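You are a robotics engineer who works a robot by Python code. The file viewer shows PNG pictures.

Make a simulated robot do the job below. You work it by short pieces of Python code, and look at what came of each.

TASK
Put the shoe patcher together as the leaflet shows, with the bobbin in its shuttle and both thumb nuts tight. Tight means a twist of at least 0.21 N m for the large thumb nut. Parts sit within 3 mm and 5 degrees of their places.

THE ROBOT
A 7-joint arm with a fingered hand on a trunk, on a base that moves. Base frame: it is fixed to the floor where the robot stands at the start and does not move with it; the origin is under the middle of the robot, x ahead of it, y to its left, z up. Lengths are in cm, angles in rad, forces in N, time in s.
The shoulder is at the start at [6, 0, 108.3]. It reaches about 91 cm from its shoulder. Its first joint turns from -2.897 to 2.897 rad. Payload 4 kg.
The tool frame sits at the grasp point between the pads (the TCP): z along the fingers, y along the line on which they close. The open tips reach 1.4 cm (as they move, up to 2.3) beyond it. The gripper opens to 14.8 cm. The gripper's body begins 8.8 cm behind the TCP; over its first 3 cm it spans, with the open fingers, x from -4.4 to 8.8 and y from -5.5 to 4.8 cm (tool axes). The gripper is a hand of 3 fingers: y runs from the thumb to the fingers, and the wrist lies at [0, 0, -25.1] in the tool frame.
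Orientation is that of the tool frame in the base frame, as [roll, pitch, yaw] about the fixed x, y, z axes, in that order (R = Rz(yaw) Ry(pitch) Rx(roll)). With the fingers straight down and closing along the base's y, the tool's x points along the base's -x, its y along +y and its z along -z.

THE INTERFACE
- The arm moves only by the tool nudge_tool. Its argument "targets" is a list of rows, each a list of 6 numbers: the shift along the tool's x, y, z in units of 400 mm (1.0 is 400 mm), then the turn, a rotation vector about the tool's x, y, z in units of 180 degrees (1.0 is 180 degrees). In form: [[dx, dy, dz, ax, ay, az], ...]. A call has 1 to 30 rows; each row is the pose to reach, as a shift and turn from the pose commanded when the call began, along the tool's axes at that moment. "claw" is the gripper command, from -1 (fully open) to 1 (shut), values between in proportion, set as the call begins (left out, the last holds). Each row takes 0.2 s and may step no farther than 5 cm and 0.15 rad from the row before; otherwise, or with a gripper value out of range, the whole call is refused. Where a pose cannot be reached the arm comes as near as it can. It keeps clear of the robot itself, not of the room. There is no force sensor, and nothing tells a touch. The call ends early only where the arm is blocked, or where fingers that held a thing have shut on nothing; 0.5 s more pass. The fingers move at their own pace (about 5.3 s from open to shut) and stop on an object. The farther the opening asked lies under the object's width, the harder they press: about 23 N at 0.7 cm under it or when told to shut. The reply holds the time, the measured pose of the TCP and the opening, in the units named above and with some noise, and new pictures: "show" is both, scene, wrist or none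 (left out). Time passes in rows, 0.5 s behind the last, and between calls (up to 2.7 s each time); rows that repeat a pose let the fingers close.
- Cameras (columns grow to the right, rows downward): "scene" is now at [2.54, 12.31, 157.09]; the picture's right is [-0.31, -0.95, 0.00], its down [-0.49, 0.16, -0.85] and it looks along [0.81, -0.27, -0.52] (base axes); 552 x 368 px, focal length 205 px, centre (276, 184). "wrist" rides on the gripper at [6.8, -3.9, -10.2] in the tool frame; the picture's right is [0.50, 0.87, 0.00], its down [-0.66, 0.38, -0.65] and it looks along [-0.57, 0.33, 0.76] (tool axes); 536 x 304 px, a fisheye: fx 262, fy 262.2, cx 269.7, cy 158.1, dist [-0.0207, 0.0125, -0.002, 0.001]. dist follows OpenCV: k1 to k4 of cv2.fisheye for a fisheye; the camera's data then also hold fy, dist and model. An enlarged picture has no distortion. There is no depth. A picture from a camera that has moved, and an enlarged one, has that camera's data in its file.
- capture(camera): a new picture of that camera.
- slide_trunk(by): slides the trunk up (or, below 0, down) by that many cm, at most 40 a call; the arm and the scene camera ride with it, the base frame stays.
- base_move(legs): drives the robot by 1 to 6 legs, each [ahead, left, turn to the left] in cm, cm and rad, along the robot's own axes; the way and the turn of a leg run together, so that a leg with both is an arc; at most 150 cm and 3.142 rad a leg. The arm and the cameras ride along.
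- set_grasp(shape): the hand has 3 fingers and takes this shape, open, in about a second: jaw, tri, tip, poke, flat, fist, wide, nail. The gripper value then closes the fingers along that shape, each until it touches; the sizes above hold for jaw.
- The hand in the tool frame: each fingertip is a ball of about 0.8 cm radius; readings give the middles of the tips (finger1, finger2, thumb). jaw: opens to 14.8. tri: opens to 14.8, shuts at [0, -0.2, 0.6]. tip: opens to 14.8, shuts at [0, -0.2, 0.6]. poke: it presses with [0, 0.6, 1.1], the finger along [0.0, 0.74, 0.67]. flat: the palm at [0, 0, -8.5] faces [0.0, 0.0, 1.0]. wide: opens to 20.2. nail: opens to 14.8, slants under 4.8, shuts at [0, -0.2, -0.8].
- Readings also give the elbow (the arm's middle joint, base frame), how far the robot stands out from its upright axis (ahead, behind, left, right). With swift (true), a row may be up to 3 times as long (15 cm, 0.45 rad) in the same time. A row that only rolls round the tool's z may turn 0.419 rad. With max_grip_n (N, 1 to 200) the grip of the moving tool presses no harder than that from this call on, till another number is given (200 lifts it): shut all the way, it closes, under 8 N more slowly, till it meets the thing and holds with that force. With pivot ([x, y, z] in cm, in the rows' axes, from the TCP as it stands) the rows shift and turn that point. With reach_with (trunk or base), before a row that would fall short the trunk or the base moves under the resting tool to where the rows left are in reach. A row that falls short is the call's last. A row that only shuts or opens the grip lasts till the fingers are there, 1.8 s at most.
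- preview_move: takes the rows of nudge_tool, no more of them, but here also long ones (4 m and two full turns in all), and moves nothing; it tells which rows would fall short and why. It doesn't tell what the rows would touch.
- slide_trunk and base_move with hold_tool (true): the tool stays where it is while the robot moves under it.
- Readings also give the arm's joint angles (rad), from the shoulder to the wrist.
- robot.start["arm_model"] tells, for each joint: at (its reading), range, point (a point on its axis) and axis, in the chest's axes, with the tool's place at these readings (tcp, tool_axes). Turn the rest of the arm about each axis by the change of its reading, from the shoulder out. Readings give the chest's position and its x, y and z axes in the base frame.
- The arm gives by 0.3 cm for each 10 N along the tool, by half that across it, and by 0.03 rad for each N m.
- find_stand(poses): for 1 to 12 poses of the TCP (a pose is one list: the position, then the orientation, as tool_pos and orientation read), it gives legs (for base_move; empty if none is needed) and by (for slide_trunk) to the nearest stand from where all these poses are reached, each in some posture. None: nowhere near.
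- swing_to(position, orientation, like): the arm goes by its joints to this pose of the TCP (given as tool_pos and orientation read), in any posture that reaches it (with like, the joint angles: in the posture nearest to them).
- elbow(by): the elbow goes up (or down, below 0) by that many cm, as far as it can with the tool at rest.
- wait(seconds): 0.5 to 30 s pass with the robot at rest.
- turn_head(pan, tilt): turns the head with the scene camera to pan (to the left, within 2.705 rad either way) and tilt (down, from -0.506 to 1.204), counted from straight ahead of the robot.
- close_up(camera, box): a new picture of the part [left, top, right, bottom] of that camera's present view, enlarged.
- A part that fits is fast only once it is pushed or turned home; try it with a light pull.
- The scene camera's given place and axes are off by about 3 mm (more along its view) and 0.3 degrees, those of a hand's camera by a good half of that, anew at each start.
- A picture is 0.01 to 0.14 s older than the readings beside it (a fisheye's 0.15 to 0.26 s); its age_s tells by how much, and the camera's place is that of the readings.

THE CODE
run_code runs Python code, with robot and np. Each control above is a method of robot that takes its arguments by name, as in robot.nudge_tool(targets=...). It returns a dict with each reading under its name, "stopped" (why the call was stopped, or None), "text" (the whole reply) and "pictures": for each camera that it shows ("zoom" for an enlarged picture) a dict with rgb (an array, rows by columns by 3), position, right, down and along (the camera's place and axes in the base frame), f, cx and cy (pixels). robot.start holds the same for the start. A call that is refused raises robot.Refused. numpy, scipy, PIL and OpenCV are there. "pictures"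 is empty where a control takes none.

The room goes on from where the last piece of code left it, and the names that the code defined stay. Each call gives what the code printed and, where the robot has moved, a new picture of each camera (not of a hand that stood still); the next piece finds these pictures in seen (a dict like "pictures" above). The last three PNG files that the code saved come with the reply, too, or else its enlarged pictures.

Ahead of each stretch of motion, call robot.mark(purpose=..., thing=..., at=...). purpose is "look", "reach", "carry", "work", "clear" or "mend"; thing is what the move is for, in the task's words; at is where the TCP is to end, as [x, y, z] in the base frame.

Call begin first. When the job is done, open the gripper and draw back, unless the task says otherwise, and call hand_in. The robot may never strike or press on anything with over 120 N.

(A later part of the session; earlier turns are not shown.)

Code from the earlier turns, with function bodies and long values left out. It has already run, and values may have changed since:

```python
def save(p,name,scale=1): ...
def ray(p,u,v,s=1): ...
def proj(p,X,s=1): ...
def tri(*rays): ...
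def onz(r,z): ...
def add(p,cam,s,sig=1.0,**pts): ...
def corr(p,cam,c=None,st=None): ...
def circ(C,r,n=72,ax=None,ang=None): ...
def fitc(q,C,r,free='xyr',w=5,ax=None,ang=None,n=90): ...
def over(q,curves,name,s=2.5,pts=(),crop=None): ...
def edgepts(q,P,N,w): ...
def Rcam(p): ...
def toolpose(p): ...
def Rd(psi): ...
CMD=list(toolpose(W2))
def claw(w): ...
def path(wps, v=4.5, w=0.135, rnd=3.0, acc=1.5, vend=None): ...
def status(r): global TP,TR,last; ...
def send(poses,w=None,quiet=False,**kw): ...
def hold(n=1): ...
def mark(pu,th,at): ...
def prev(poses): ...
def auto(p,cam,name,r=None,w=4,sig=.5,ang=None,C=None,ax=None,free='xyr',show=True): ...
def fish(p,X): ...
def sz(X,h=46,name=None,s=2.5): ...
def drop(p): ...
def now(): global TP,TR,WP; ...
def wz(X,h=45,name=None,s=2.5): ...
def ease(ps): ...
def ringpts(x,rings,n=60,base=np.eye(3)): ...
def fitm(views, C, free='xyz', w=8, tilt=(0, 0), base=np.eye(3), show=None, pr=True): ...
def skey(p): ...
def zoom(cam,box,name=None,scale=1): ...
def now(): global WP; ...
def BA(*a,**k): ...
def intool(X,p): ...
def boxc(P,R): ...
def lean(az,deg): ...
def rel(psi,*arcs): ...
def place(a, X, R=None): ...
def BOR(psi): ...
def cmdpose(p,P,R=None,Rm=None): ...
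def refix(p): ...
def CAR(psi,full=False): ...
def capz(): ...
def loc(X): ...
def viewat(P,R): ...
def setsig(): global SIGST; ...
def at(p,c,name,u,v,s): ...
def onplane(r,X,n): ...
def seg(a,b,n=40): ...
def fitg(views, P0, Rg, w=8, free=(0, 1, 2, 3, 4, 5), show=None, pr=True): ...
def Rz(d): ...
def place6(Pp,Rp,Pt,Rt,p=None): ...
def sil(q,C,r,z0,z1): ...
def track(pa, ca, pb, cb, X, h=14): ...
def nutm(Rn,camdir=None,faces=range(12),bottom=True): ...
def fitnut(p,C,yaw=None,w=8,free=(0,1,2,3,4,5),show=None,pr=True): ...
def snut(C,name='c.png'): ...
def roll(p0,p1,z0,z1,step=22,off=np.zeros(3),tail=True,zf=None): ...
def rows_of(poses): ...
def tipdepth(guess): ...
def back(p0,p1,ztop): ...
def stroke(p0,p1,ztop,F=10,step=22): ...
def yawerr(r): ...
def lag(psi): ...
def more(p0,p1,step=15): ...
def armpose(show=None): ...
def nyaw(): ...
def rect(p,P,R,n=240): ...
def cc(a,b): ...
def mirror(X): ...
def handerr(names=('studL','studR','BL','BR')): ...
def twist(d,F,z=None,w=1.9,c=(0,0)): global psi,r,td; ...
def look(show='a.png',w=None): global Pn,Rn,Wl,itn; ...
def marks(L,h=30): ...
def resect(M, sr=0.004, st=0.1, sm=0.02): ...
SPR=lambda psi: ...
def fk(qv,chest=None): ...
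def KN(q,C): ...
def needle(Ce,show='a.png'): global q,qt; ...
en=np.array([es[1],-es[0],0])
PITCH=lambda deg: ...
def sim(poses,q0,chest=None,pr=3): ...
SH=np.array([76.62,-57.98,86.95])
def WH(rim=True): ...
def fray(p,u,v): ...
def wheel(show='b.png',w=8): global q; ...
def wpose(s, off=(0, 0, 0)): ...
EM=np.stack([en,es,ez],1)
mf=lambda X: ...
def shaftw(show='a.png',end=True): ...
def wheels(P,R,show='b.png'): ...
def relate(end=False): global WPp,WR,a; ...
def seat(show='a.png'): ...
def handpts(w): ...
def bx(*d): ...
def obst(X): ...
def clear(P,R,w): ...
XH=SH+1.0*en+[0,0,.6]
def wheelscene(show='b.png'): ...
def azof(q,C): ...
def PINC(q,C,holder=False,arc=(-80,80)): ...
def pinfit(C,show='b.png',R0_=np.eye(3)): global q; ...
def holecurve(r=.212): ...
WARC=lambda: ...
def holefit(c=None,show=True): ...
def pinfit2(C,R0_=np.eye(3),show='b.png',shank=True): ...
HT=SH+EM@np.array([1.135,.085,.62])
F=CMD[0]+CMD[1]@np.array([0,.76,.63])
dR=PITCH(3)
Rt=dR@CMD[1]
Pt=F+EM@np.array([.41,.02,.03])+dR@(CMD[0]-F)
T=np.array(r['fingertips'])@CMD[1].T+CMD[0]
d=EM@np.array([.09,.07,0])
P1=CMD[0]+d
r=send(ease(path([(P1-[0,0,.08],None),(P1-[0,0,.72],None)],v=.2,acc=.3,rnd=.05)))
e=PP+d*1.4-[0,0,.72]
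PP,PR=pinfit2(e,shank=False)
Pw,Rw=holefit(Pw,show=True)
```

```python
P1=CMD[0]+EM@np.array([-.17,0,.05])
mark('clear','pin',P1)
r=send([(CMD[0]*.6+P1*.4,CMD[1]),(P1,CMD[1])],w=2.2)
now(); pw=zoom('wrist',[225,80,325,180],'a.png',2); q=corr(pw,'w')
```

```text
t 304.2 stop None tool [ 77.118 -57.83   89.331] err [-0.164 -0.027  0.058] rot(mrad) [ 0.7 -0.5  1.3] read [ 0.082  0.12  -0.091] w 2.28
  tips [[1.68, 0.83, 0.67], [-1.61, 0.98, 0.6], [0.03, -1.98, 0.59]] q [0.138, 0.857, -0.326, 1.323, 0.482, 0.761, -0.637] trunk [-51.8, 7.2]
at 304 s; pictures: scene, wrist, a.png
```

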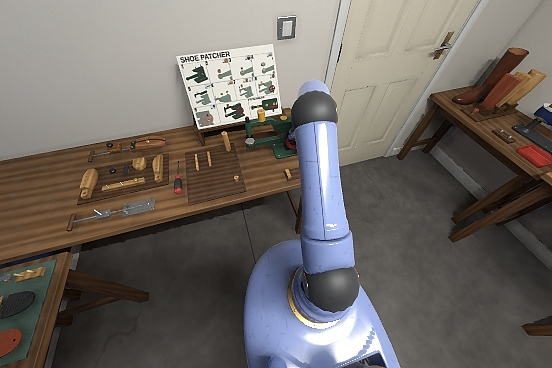

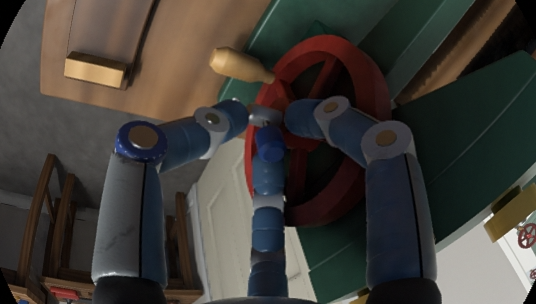

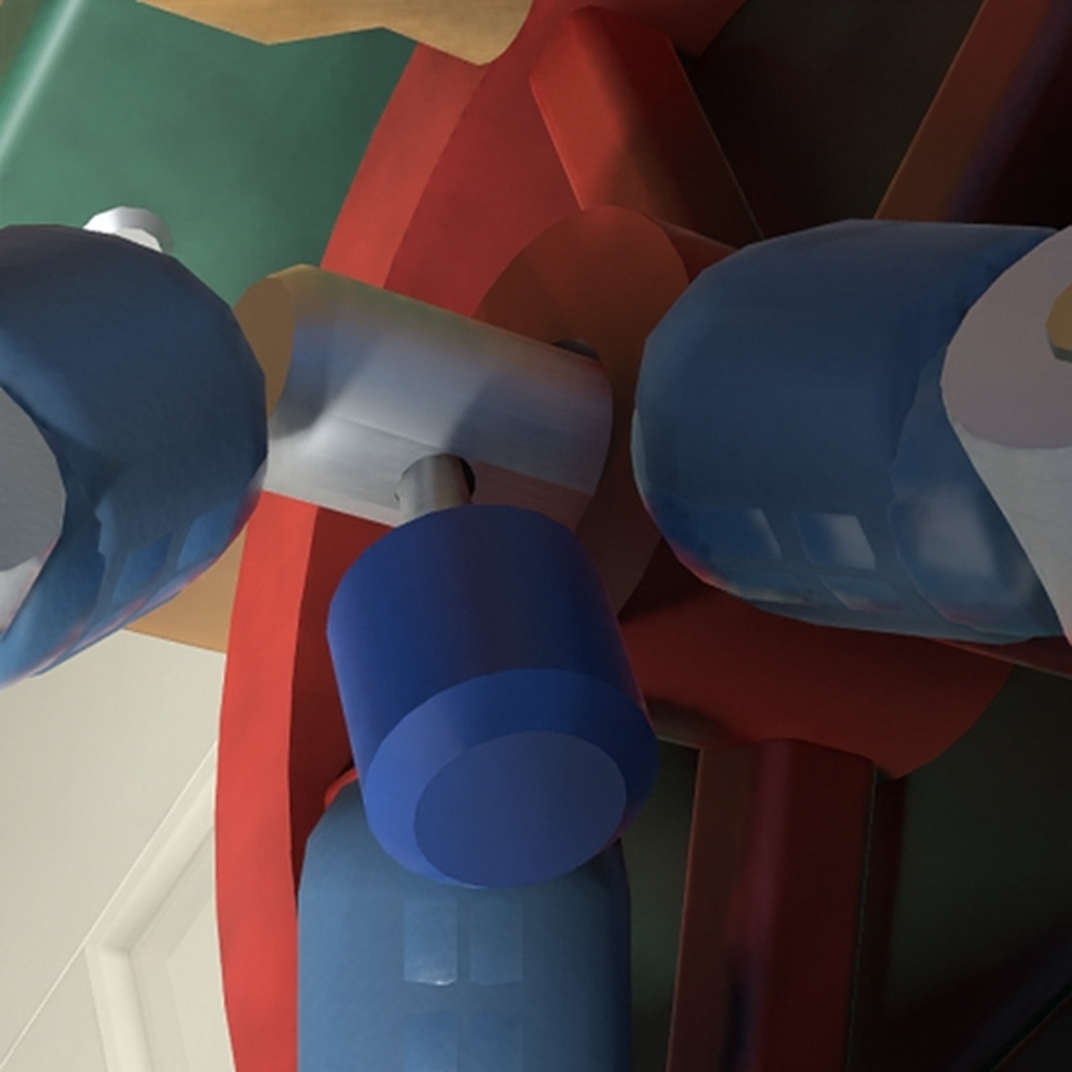

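```python
c0=onz(ray(q,521,808,2),PP[2]+.03)
PP,PR=pinfit2(c0,PR,shank=False); Pw,Rw=holefit(Pw,show=False)
HT=SH+EM@np.array([1.135,.08,.62])
Rk_=PITCH(1.5)@CMD[1]
G=np.r_[HT[:2],PP[2]-.5]-.1*en-Rk_@np.array([0,0,.58]); print(mf(G),mf(CMD[0]),clear(G-(HT-XH),Rk_,1.3)[:3])
mark('mend','pin',G)
r=send(path([(G-.22*en,Rk_)],v=.5,acc=.4))
r=send([(G-.18*en,Rk_),(G-.08*en,Rk_),(G,Rk_),(G,Rk_)],w=.6,max_grip_n=9)
PP,PR=pinfit2(np.r_[HT[:2],PP[2]+.05]-.12*en,shank=False)
T=np.array(r['fingertips'])@CMD[1].T+CMD[0]
for t in T:
    d=PR.T@(t-PP); print('radial',np.hypot(*d[:2]).round(2),'az',np.degrees(np.arctan2(d[1],d[0])).round(),'below top',-d[2].round(2))
Pw,Rw=holefit(Pw,show=False)
```

```text
fit [ 77.331 -57.748  90.161] rpy [-1.42 -5.34  0.08] e 0.13 n 159
pinch point in tool [ 0.027  0.196 -0.297]
fit [ 77.34  -57.754  90.152] rpy [-1.29 -5.58  0.07] e 0.11 n 121
tip [1.023 0.044 0.217] top [0.741 0.144 3.202]
fit [ 78.545 -57.749  86.991] rpy [ 90.11 -83.6  -83.9 ] e 0.16 n 190
wheel [1.939 0.015 0.041] [-1.     0.003 -0.   ]
[0.857 0.086 3.254] [0.678 0.102 2.324] [(0.01, 'rim', 'djoint'), (0.3, 'spoke', 'djoint'), (0.95, 'shaft', 'tip')]
t 305.2 stop None tool [ 77.221 -57.769  90.273] err [-0.023  0.054  0.069] rot(mrad) [ 0.9 -1.1  1.7] read [-0.001  0.059 -0.053] w 2.28
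  tips [[1.68, 0.83, 0.67], [-1.61, 0.98, 0.6], [0.03, -1.98, 0.59]] q [0.143, 0.827, -0.318, 1.351, 0.49, 0.738, -0.651] trunk [-51.8, 7.2]
t 306.9 stop None tool [ 77.287 -57.946  90.22 ] err [-0.175 -0.147  0.016] rot(mrad) [1.7 1.4 1.3] read [ 0.123  0.336 -0.11 ] w 1.3
  tips [[1.12, 0.54, 0.55], [-0.94, 0.63, 0.44], [-0.04, -1.22, 0.49]] q [0.143, 0.834, -0.318, 1.34, 0.489, 0.744, -0.649] trunk [-51.8, 7.2]
fit [ 77.572 -57.702  90.204] rpy [-1.1  -4.1   0.04] e 0.17 n 117
pinch point in tool [ 0.075 -0.018  0.57 ]
fit [ 77.575 -57.704  90.2  ] rpy [-1.03 -4.17  0.04] e 0.16 n 96
tip [1.191 0.09  0.258] top [0.98  0.167 3.25 ]
radial 1.17 az 69.0 below top 0.38
radial 1.18 az -53.0 below top 0.28
radial 1.19 az -168.0 below top 0.76
fit [ 78.72  -57.687  86.922] rpy [ 89.05 -83.59 -82.75] e 0.16 n 221
wheel [ 2.119  0.057 -0.028] [-1.     0.002  0.002]
at 307 s; pictures: scene, wrist, b.png
```

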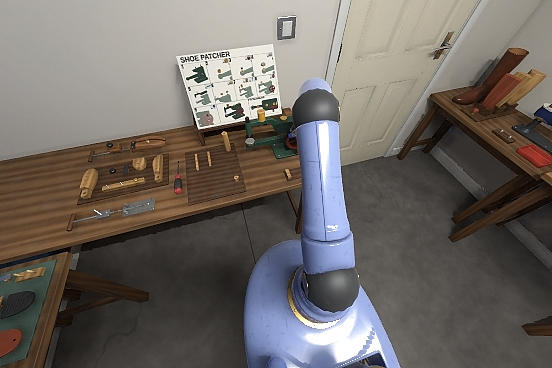

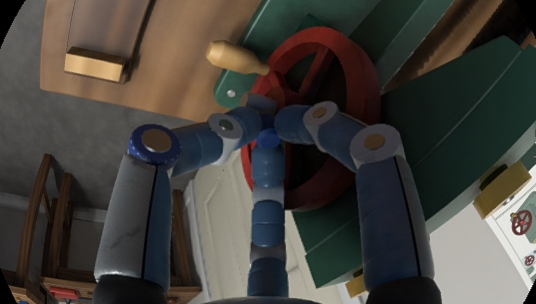

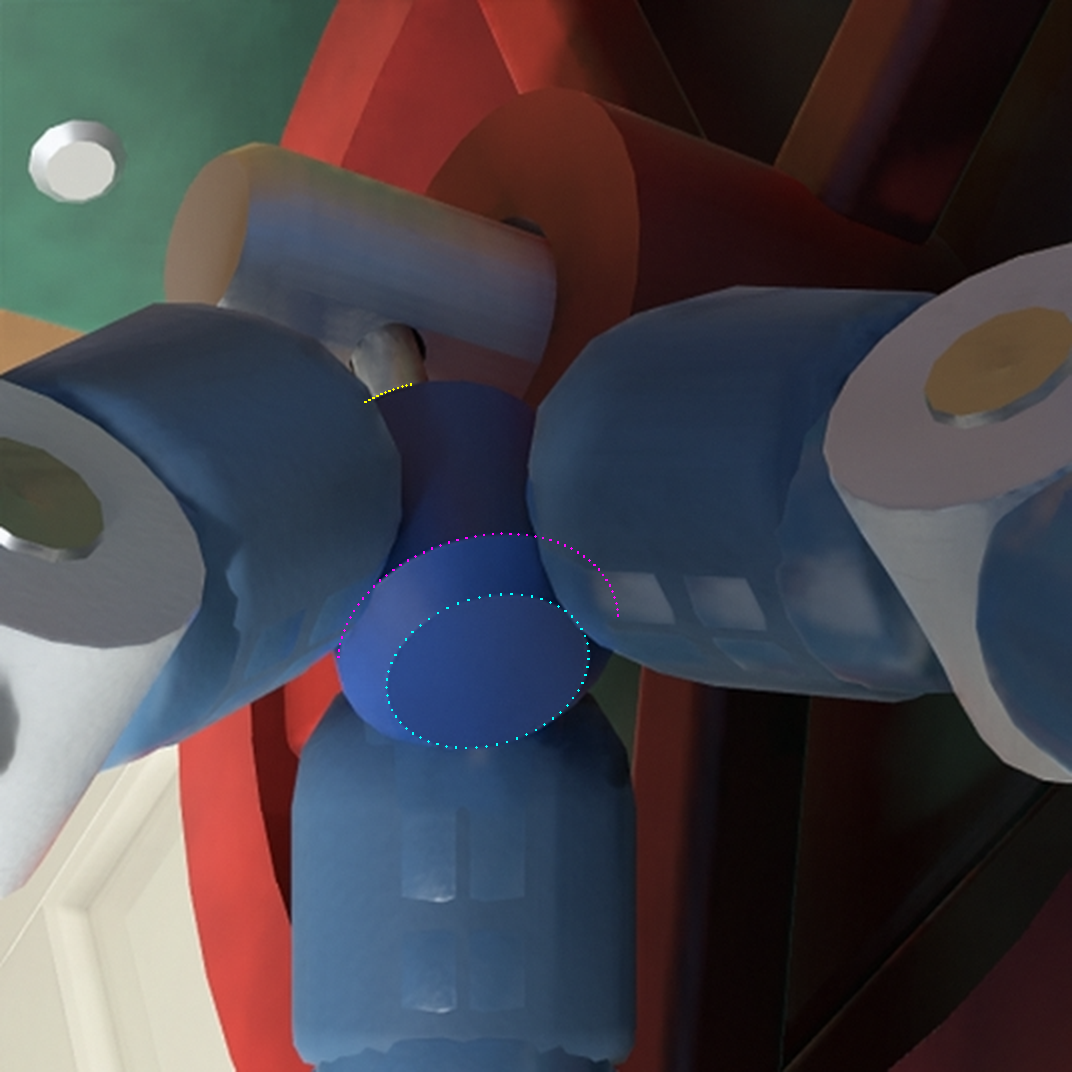

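```python
def endfit():
    E_,_=fitg([(q,[circ(-1.0*en-[0,0,.6],.475,50,en,(100,300))])],Pw-.89*en+[0,0,.65],np.eye(3),w=14,free=(0,1),pr=False); print('hole from the end face',mf(E_),'hub past end',round((Pw-E_)@en+1,3)); return E_
endfit()
F=CMD[0]+CMD[1]@np.array([0,0,.57]); dR=PITCH(-1.5); Rt=dR@CMD[1]; d=EM@np.array([.1,-.06,0]); P1=F+d+dR@(CMD[0]-F)
mark('work','pin',P1-[0,0,1.2])
r=send(ease(path([(P1,Rt),(P1-[0,0,.7],Rt)],v=.2,w=.025,acc=.3,rnd=.08)))
e=PP+d*1.3-[0,0,.7]; print('expect',mf(e))
PP,PR=pinfit2(e,shank=False)
Pw,Rw=holefit(Pw,show=False); endfit()
```

```text
hole from the end face [1.22  0.053 0.622] hub past end 1.9
t 308.3 stop None tool [ 77.459 -57.885  89.608] err [-0.123 -0.039  0.1  ] rot(mrad) [ 1.9 -1.   0.6] read [0.051 0.125 0.102] w 1.31
  tips [[1.11, 0.62, 0.49], [-0.94, 0.63, 0.44], [-0.04, -1.22, 0.49]] q [0.14, 0.862, -0.326, 1.302, 0.475, 0.775, -0.628] trunk [-51.8, 7.2]
expect [1.11  0.089 2.55 ]
fit [ 77.714 -57.753  89.544] rpy [ 0.3  -0.48 -0.  ] e 0.15 n 122
pinch point in tool [ 0.086 -0.004  0.534]
fit [ 77.722 -57.759  89.534] rpy [ 0.38 -0.66 -0.  ] e 0.12 n 100
tip [ 1.156  0.113 -0.415] top [1.12  0.097 2.584]
fit [ 78.696 -57.676  86.765] rpy [ 89.86 -83.6  -83.61] e 0.13 n 198
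wheel [ 2.096  0.071 -0.185] [-1.     0.003  0.   ]
hole from the end face [1.194 0.07  0.465] hub past end 1.903
at 308 s; pictures: scene, wrist, b.png
```

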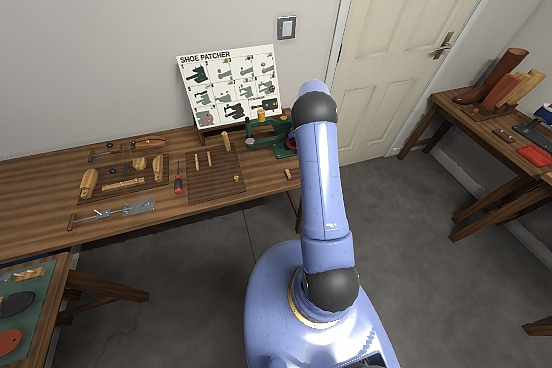

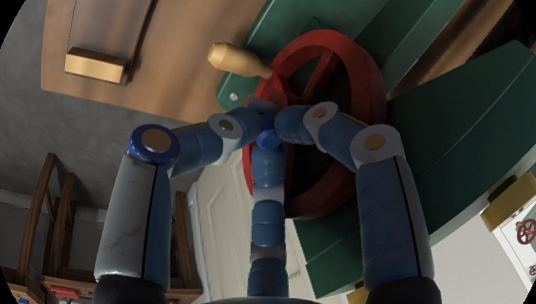

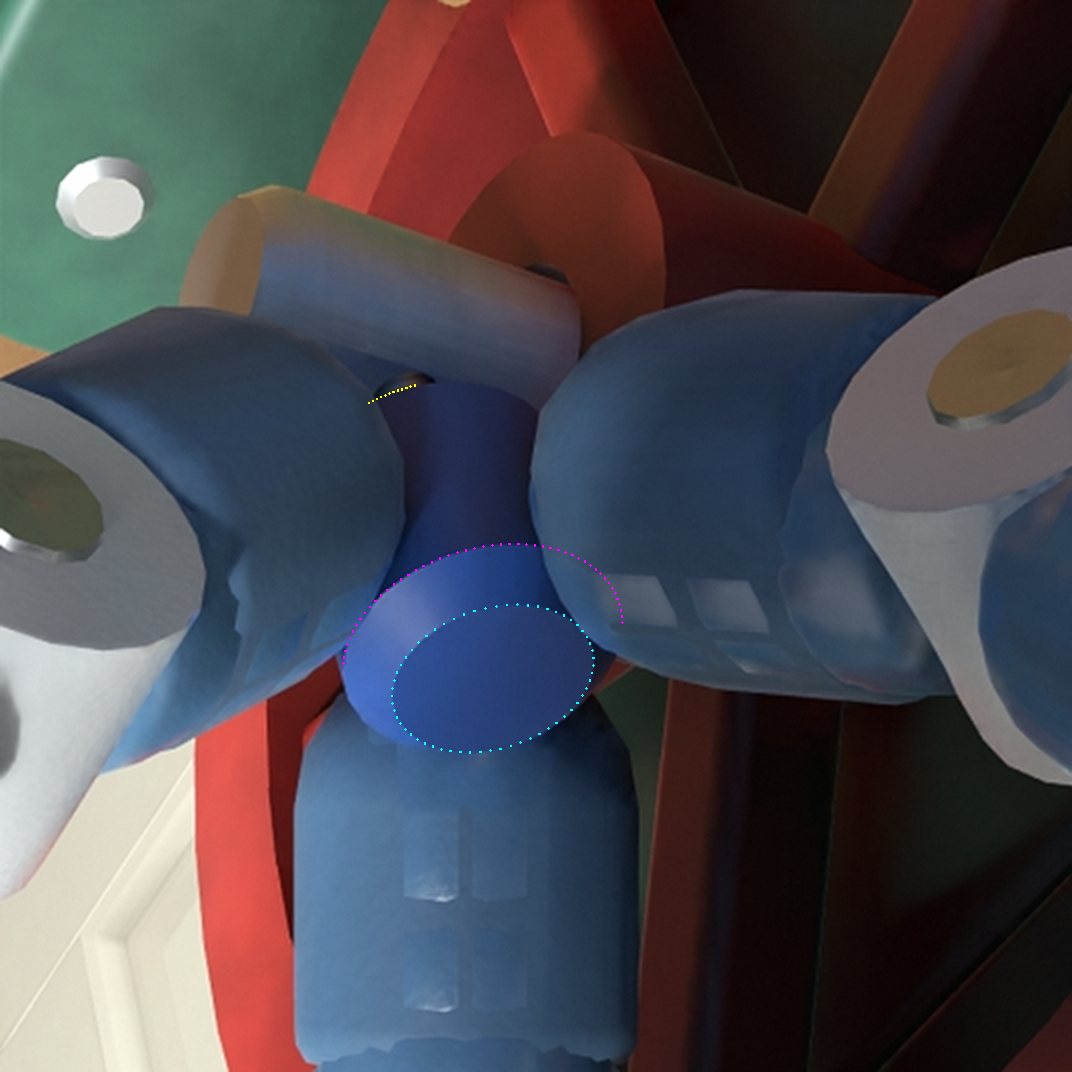

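```python
P1=CMD[0]-[0,0,1.05]
r=send(path([(P1,None)],v=.22,acc=.3)+[(P1,CMD[1])])
e=PP-[0,0,1.0]; print('expect',mf(e))
PP,PR=pinfit2(e,shank=False)
Pw,Rw=holefit(Pw-[0,0,.2],show=True); E_=endfit(); print('gap',PP[2]-1.4-E_[2])
```

```text
t 309.8 stop None tool [ 77.334 -57.875  89.139] err [-0.248 -0.03   0.681] rot(mrad) [ 2.7 -7.1  1. ] read [ 0.086  0.185 -0.089] w 1.4
  tips [[1.11, 0.62, 0.49], [-1.09, 0.58, 0.53], [-0.04, -1.22, 0.49]] q [0.143, 0.867, -0.319, 1.312, 0.482, 0.754, -0.637] trunk [-51.8, 7.2]
expect [1.12  0.097 1.584]
fit [ 77.718 -57.78   88.556] rpy [-0.56 -1.14  0.01] e 0.18 n 128
pinch point in tool [0.049 0.019 0.477]
fit [ 77.724 -57.785  88.549] rpy [-0.39 -1.33  0.01] e 0.14 n 99
tip [ 1.186  0.043 -1.4  ] top [1.119 0.071 1.599]
fit [ 78.711 -57.741  86.292] rpy [ 92.46 -83.62 -86.04] e 0.15 n 186
wheel [ 2.104  0.004 -0.658] [-1.    -0.    -0.005]
hole from the end face [ 1.209  0.01  -0.008] hub past end 1.895
gap 0.20691875503113977
at 310 s; pictures: scene, wrist, b.png, a.png
```

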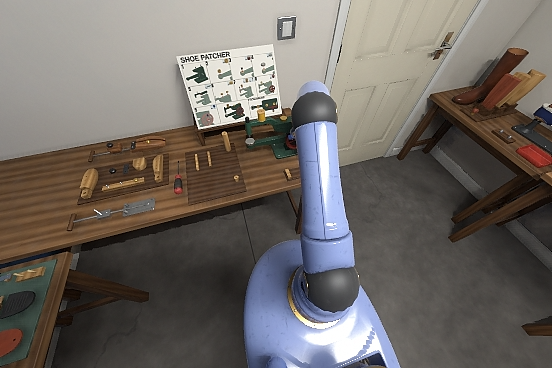

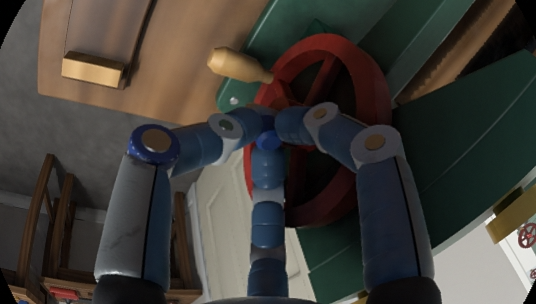

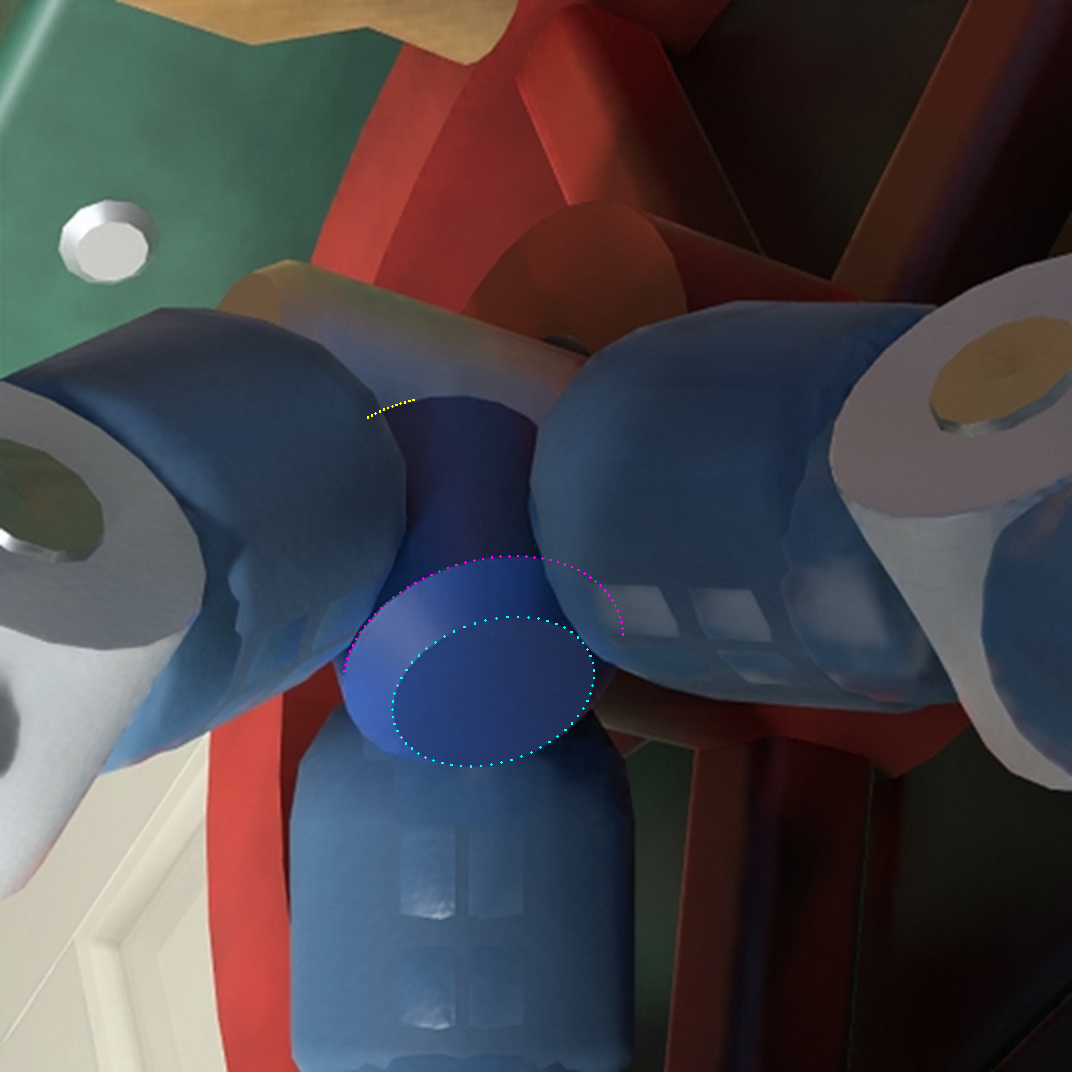

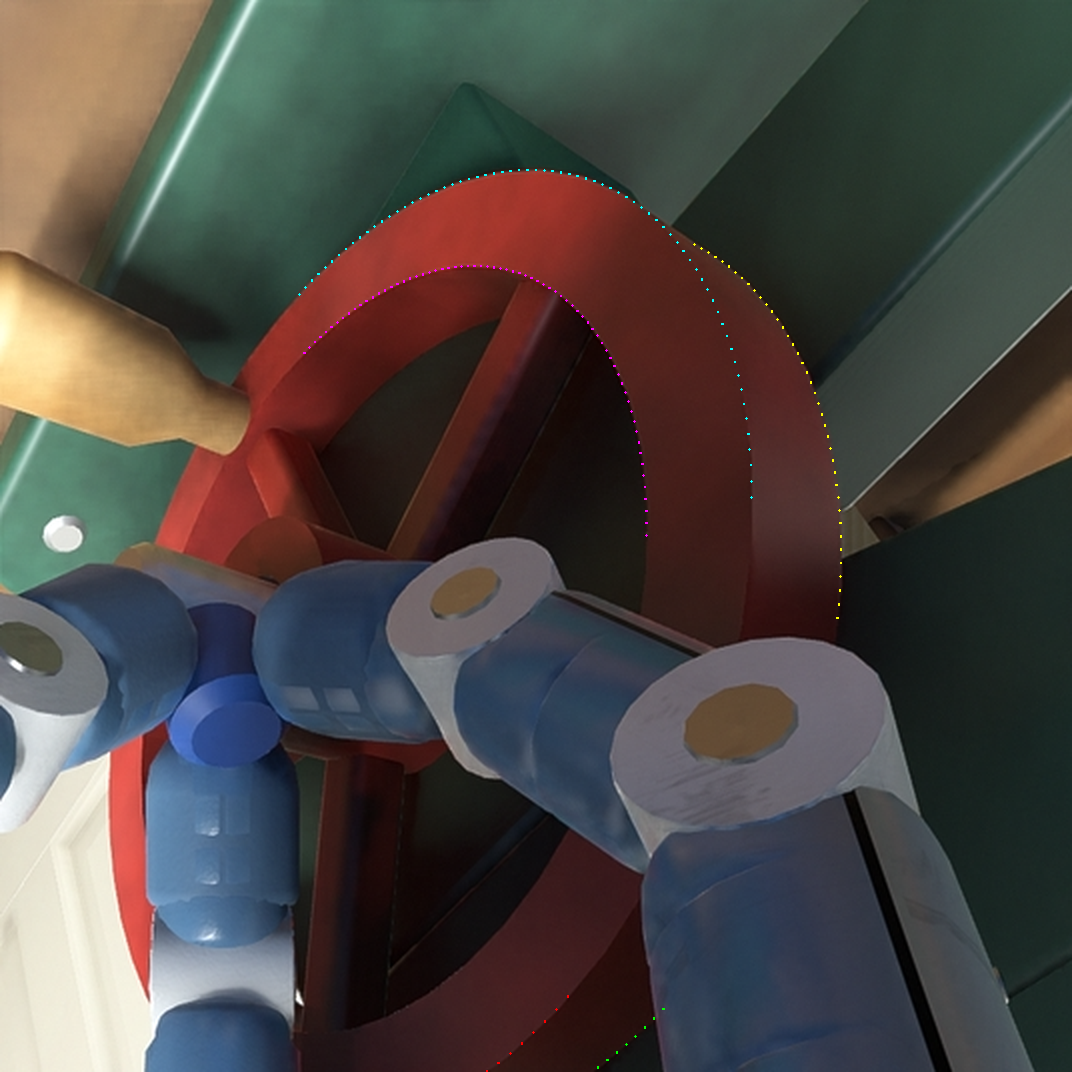

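```python
P0=CMD[0].copy(); Rk_=CMD[1].copy()
TOP=SH+EM@np.array([1.13,.07,.62+1.4+.2])
PC=TOP+[0,0,.70]-Rk_@np.array([0,.36,.6])   # first touch
mark('clear','pin',PC+[0,0,.5])
r=send([(P0+EM@np.array(d),Rk_) for d in ([-.03,0,.25],[-.12,0,.5],[-.22,0,.65])],w=2.1)
PP,PR=pinfit2(TOP,shank=False); Pw,Rw=holefit(SH+EM@np.array([2.03,.07,-.03]),show=False); E_=endfit(); print('gap',PP[2]-1.4-E_[2])
mark('reach','pin',PC+[0,0,.4])
r=send(path([(PC+[0,0,.45],Rk_)],v=.6,acc=.4))
print(clear(PC-(HT-XH),Rk_,2.1)[:2],clear(PC-(HT-XH)-[0,0,.5],Rk_,.3)[:2])
r=send(hold(1),w=.3,max_grip_n=25)
now(); pw=zoom('wrist',[225,80,325,180]); q=corr(pw,'w')
over(q,[circ(TOP,.5,40),circ(TOP-[0,0,1.4],.7,40)],'a.png',2)
```

```text
t 310.9 stop None tool [ 77.2   -57.927  89.154] err [-0.164 -0.057  0.046] rot(mrad) [-0.8 -1.   0.8] read [ 0.07   0.147 -0.104] w 2.11
  tips [[1.39, 0.85, 0.48], [-1.46, 0.79, 0.36], [-0.01, -1.47, 0.5]] q [0.141, 0.862, -0.319, 1.319, 0.476, 0.757, -0.635] trunk [-51.8, 7.2]
fit [ 77.633 -57.751  89.281] rpy [-0.07 -0.58  0.  ] e 0.14 n 150
pinch point in tool [0.091 0.168 0.442]
fit [ 77.646 -57.761  89.265] rpy [-0.04 -0.71 -0.  ] e 0.14 n 113
tip [ 1.081  0.097 -0.684] top [1.044 0.103 2.315]
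fit [ 78.617 -57.697  87.016] rpy [ 89.94 -83.6  -83.5 ] e 0.13 n 187
wheel [2.016 0.059 0.066] [-1.    -0.001  0.   ]
hole from the end face [1.118 0.063 0.716] hub past end 1.899
gap 0.19896488916606359
t 312.2 stop None tool [ 77.056 -57.931  90.861] err [-0.167 -0.094  0.067] rot(mrad) [-0.9 -1.8 -1. ] read [ 0.104  0.141 -0.091] w 2.1
  tips [[1.46, 0.91, 0.51], [-1.61, 0.85, 0.69], [-0.04, -1.77, 0.55]] q [0.138, 0.833, -0.328, 1.321, 0.464, 0.784, -0.625] trunk [-51.8, 7.2]
[(0.04, 'rim', 'djoint'), (0.39, 'spoke', 'djoint')] [(0.37, 'rim', 'djoint'), (0.61, 'spoke', 'djoint')]
t 313.5 stop None tool [ 77.052 -57.927  90.825] err [-0.171 -0.09   0.031] rot(mrad) [-0.7 -1.1 -0.6] read [ 0.108  0.147 -0.095] w 0.42
  tips [[0.73, 0.41, 0.49], [-0.74, 0.44, 0.47], [0.03, -0.82, 0.48]] q [0.138, 0.833, -0.328, 1.321, 0.464, 0.784, -0.625] trunk [-51.8, 7.2]
at 314 s; pictures: scene, wrist, b.png, a.png
```

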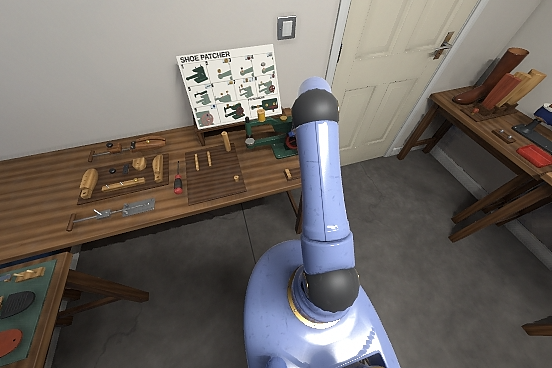

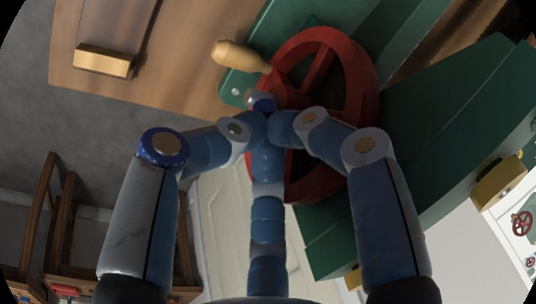

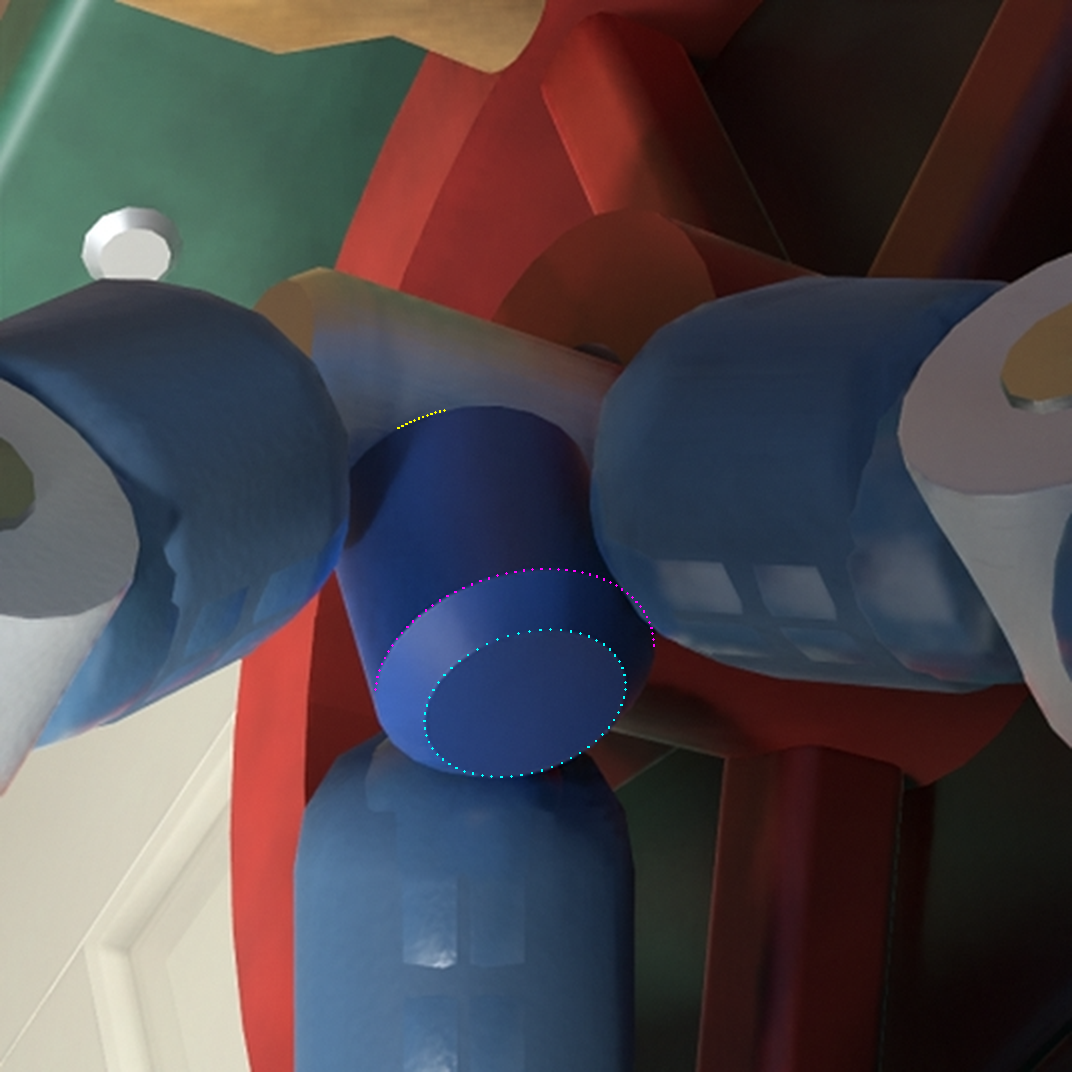

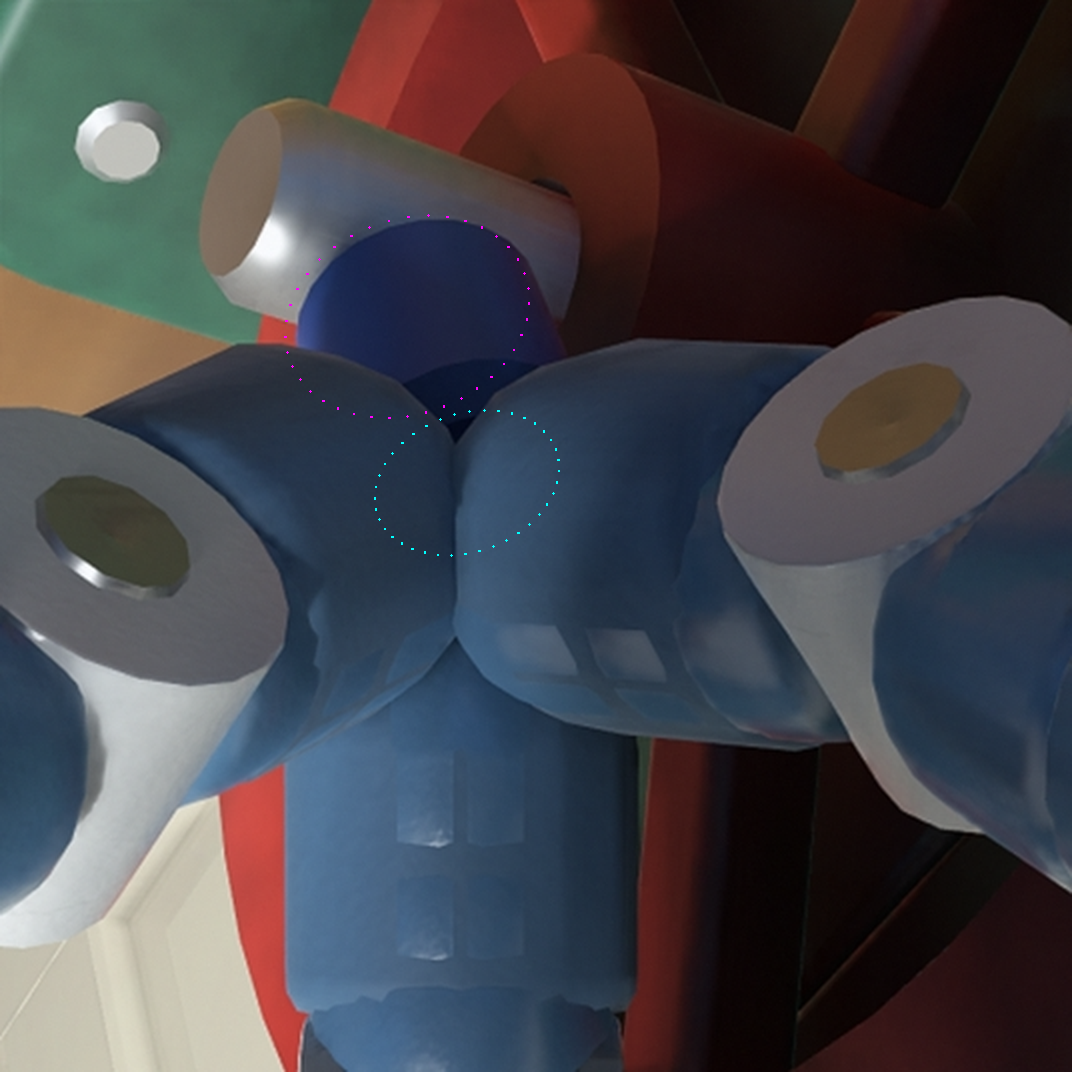

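```python
P1=PC+.1*en-[0,0,1.2]
mark('work','pin',P1)
r=send(path([(PC+.1*en,None),(P1,None)],v=.3,acc=.3,rnd=.1)+[(P1,CMD[1])])
def pingap(dz,show='b.png'):
    global q,Pw,Rw
    now(); q=corr(zoom('wrist',[225,80,325,180]),'w')
    Pw,Rw=holefit(SH+EM@np.array([2.06,.06,-.03-dz]),show=False); E_=endfit(); az=azof(q,E_)
    best=[]
    for g in (-.05,0,.05,.1,.15,.2):
        f,e,n=fitc(q,E_+[0,0,g],.696,'xy',w=12,ang=(az-60,az+70)); print(g,(mf(f[:3])-mf(E_)).round(3),e,n)
    over(q,[circ(E_,.696,40),circ(E_-en-[0,0,.6],.475,40,en)],show,2)
pingap((TP-CMD[0])[2])
```

```text
t 315.5 stop None tool [ 77.225 -57.881  89.775] err [-0.098 -0.056  0.631] rot(mrad) [-1.4 -8.7  2.2] read [-0.005  0.171  0.165] w 0.39
  tips [[0.76, 0.55, 0.54], [-0.83, 0.48, 0.55], [0.02, -1.07, 0.65]] q [0.141, 0.846, -0.318, 1.326, 0.471, 0.757, -0.634] trunk [-51.8, 7.2]
fit [ 78.727 -57.711  86.184] rpy [ 90.07 -83.6  -83.55] e 0.14 n 207
wheel [ 2.124  0.032 -0.766] [-1.    -0.002 -0.   ]
hole from the end face [ 1.22   0.034 -0.116] hub past end 1.903
-0.05 [ 0.032  0.007 -0.05 ] 0.11 64
0 [0.001 0.036 0.   ] 0.12 64
0.05 [-0.031  0.065  0.05 ] 0.12 63
0.1 [-0.062  0.094  0.1  ] 0.13 64
0.15 [-0.093  0.122  0.15 ] 0.12 64
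0.2 [-0.124  0.151  0.2  ] 0.13 64
at 316 s; pictures: scene, wrist, b.png
```

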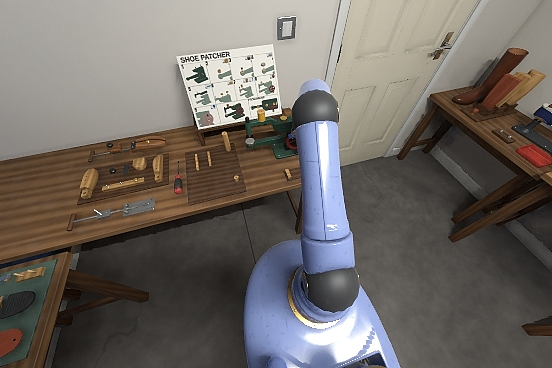

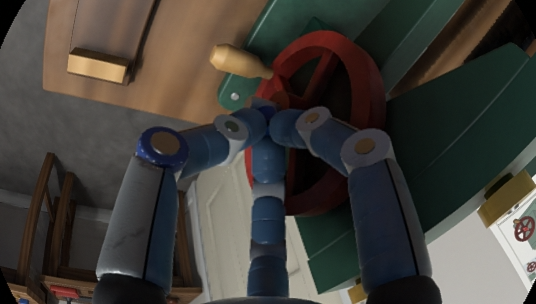

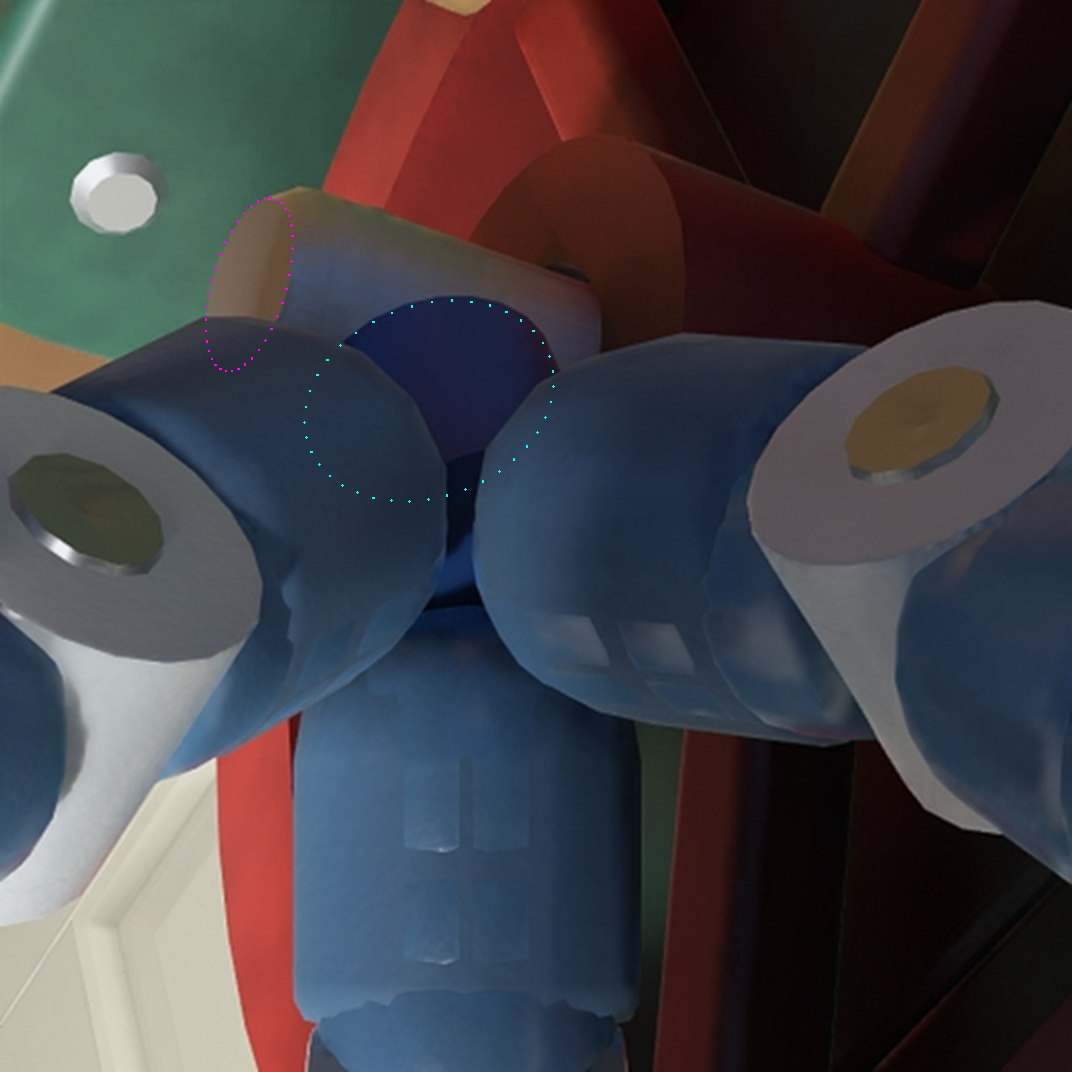

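```python
P0=CMD[0].copy(); END=np.array([63,-66,99.])
mark('clear','pin',END)
ps=ease(path([(P0+[0,0,2.2]-.2*en,None),(P0+[0,0,4.5]-5*en,None),(END,None)],v=3,acc=.6,rnd=1.5))
k=next(i for i,(p_,r_) in enumerate(ps) if (P0-p_)@en>2.5)+1
for p_,r_ in ps: print(p_.round(1),end=' ')
prev(ps)
r=send(ps[:k]); r=send(ps[k:],w=8,max_grip_n=200)
p=sz([80,-47,91],h=42,name='a.png',s=2.5); PF=p
p=sz(SH+1.5*en,h=22,name='b.png',s=2); PF2=p
now(); p=wz(SH+1.5*en,h=45,name='c.png',s=1.6)
```

```text
[ 77.3 -57.8  89.5] [ 77.2 -57.8  90.4] [ 76.5 -57.9  91.6] [ 74.7 -58.1  92.5] [ 72.4 -58.5  93.6] [ 70.3 -60.1  94.8] [ 68.2 -61.8  96. ] [ 66.4 -63.2  97.1] [ 64.9 -64.4  97.9] [ 63.9 -65.3  98.5] [ 63.3 -65.8  98.9] [ 63. -66.  99.] [ 63. -66.  99.] [ 63. -66.  99.] 14 every row is in reach
fingertips at the last pose, as now bent (base frame): [[63.5, -65.1, 98.5], [63.7, -66.7, 98.5], [62.2, -66.1, 98.1]]
t 316.8 stop None tool [ 74.541 -58.097  92.527] err [-0.138  0.025  0.005] rot(mrad) [-0.5 -0.3  0.4] read [ 0.029 -0.103 -0.047] w 0.21
  tips [[0.91, 0.51, 0.6], [-0.76, 0.45, 0.58], [0.01, -0.95, 0.65]] q [0.12, 0.744, -0.354, 1.438, 0.482, 0.764, -0.668] trunk [-51.8, 7.2]
t 319.0 stop None tool [ 62.958 -66.113  98.94 ] err [-0.042 -0.113 -0.06 ] rot(mrad) [-0.3 -0.8  0.8] read [-0.068  0.123  0.09 ] w 7.96
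  tips [[4.21, 2.3, 0.64], [-4.15, 2.37, 0.59], [0.01, -4.77, 0.61]] q [0.281, 0.426, -0.38, 1.752, 0.442, 0.791, -0.895] trunk [-51.8, 7.2]
at 319 s; pictures: scene, wrist, a.png, b.png, c.png
```

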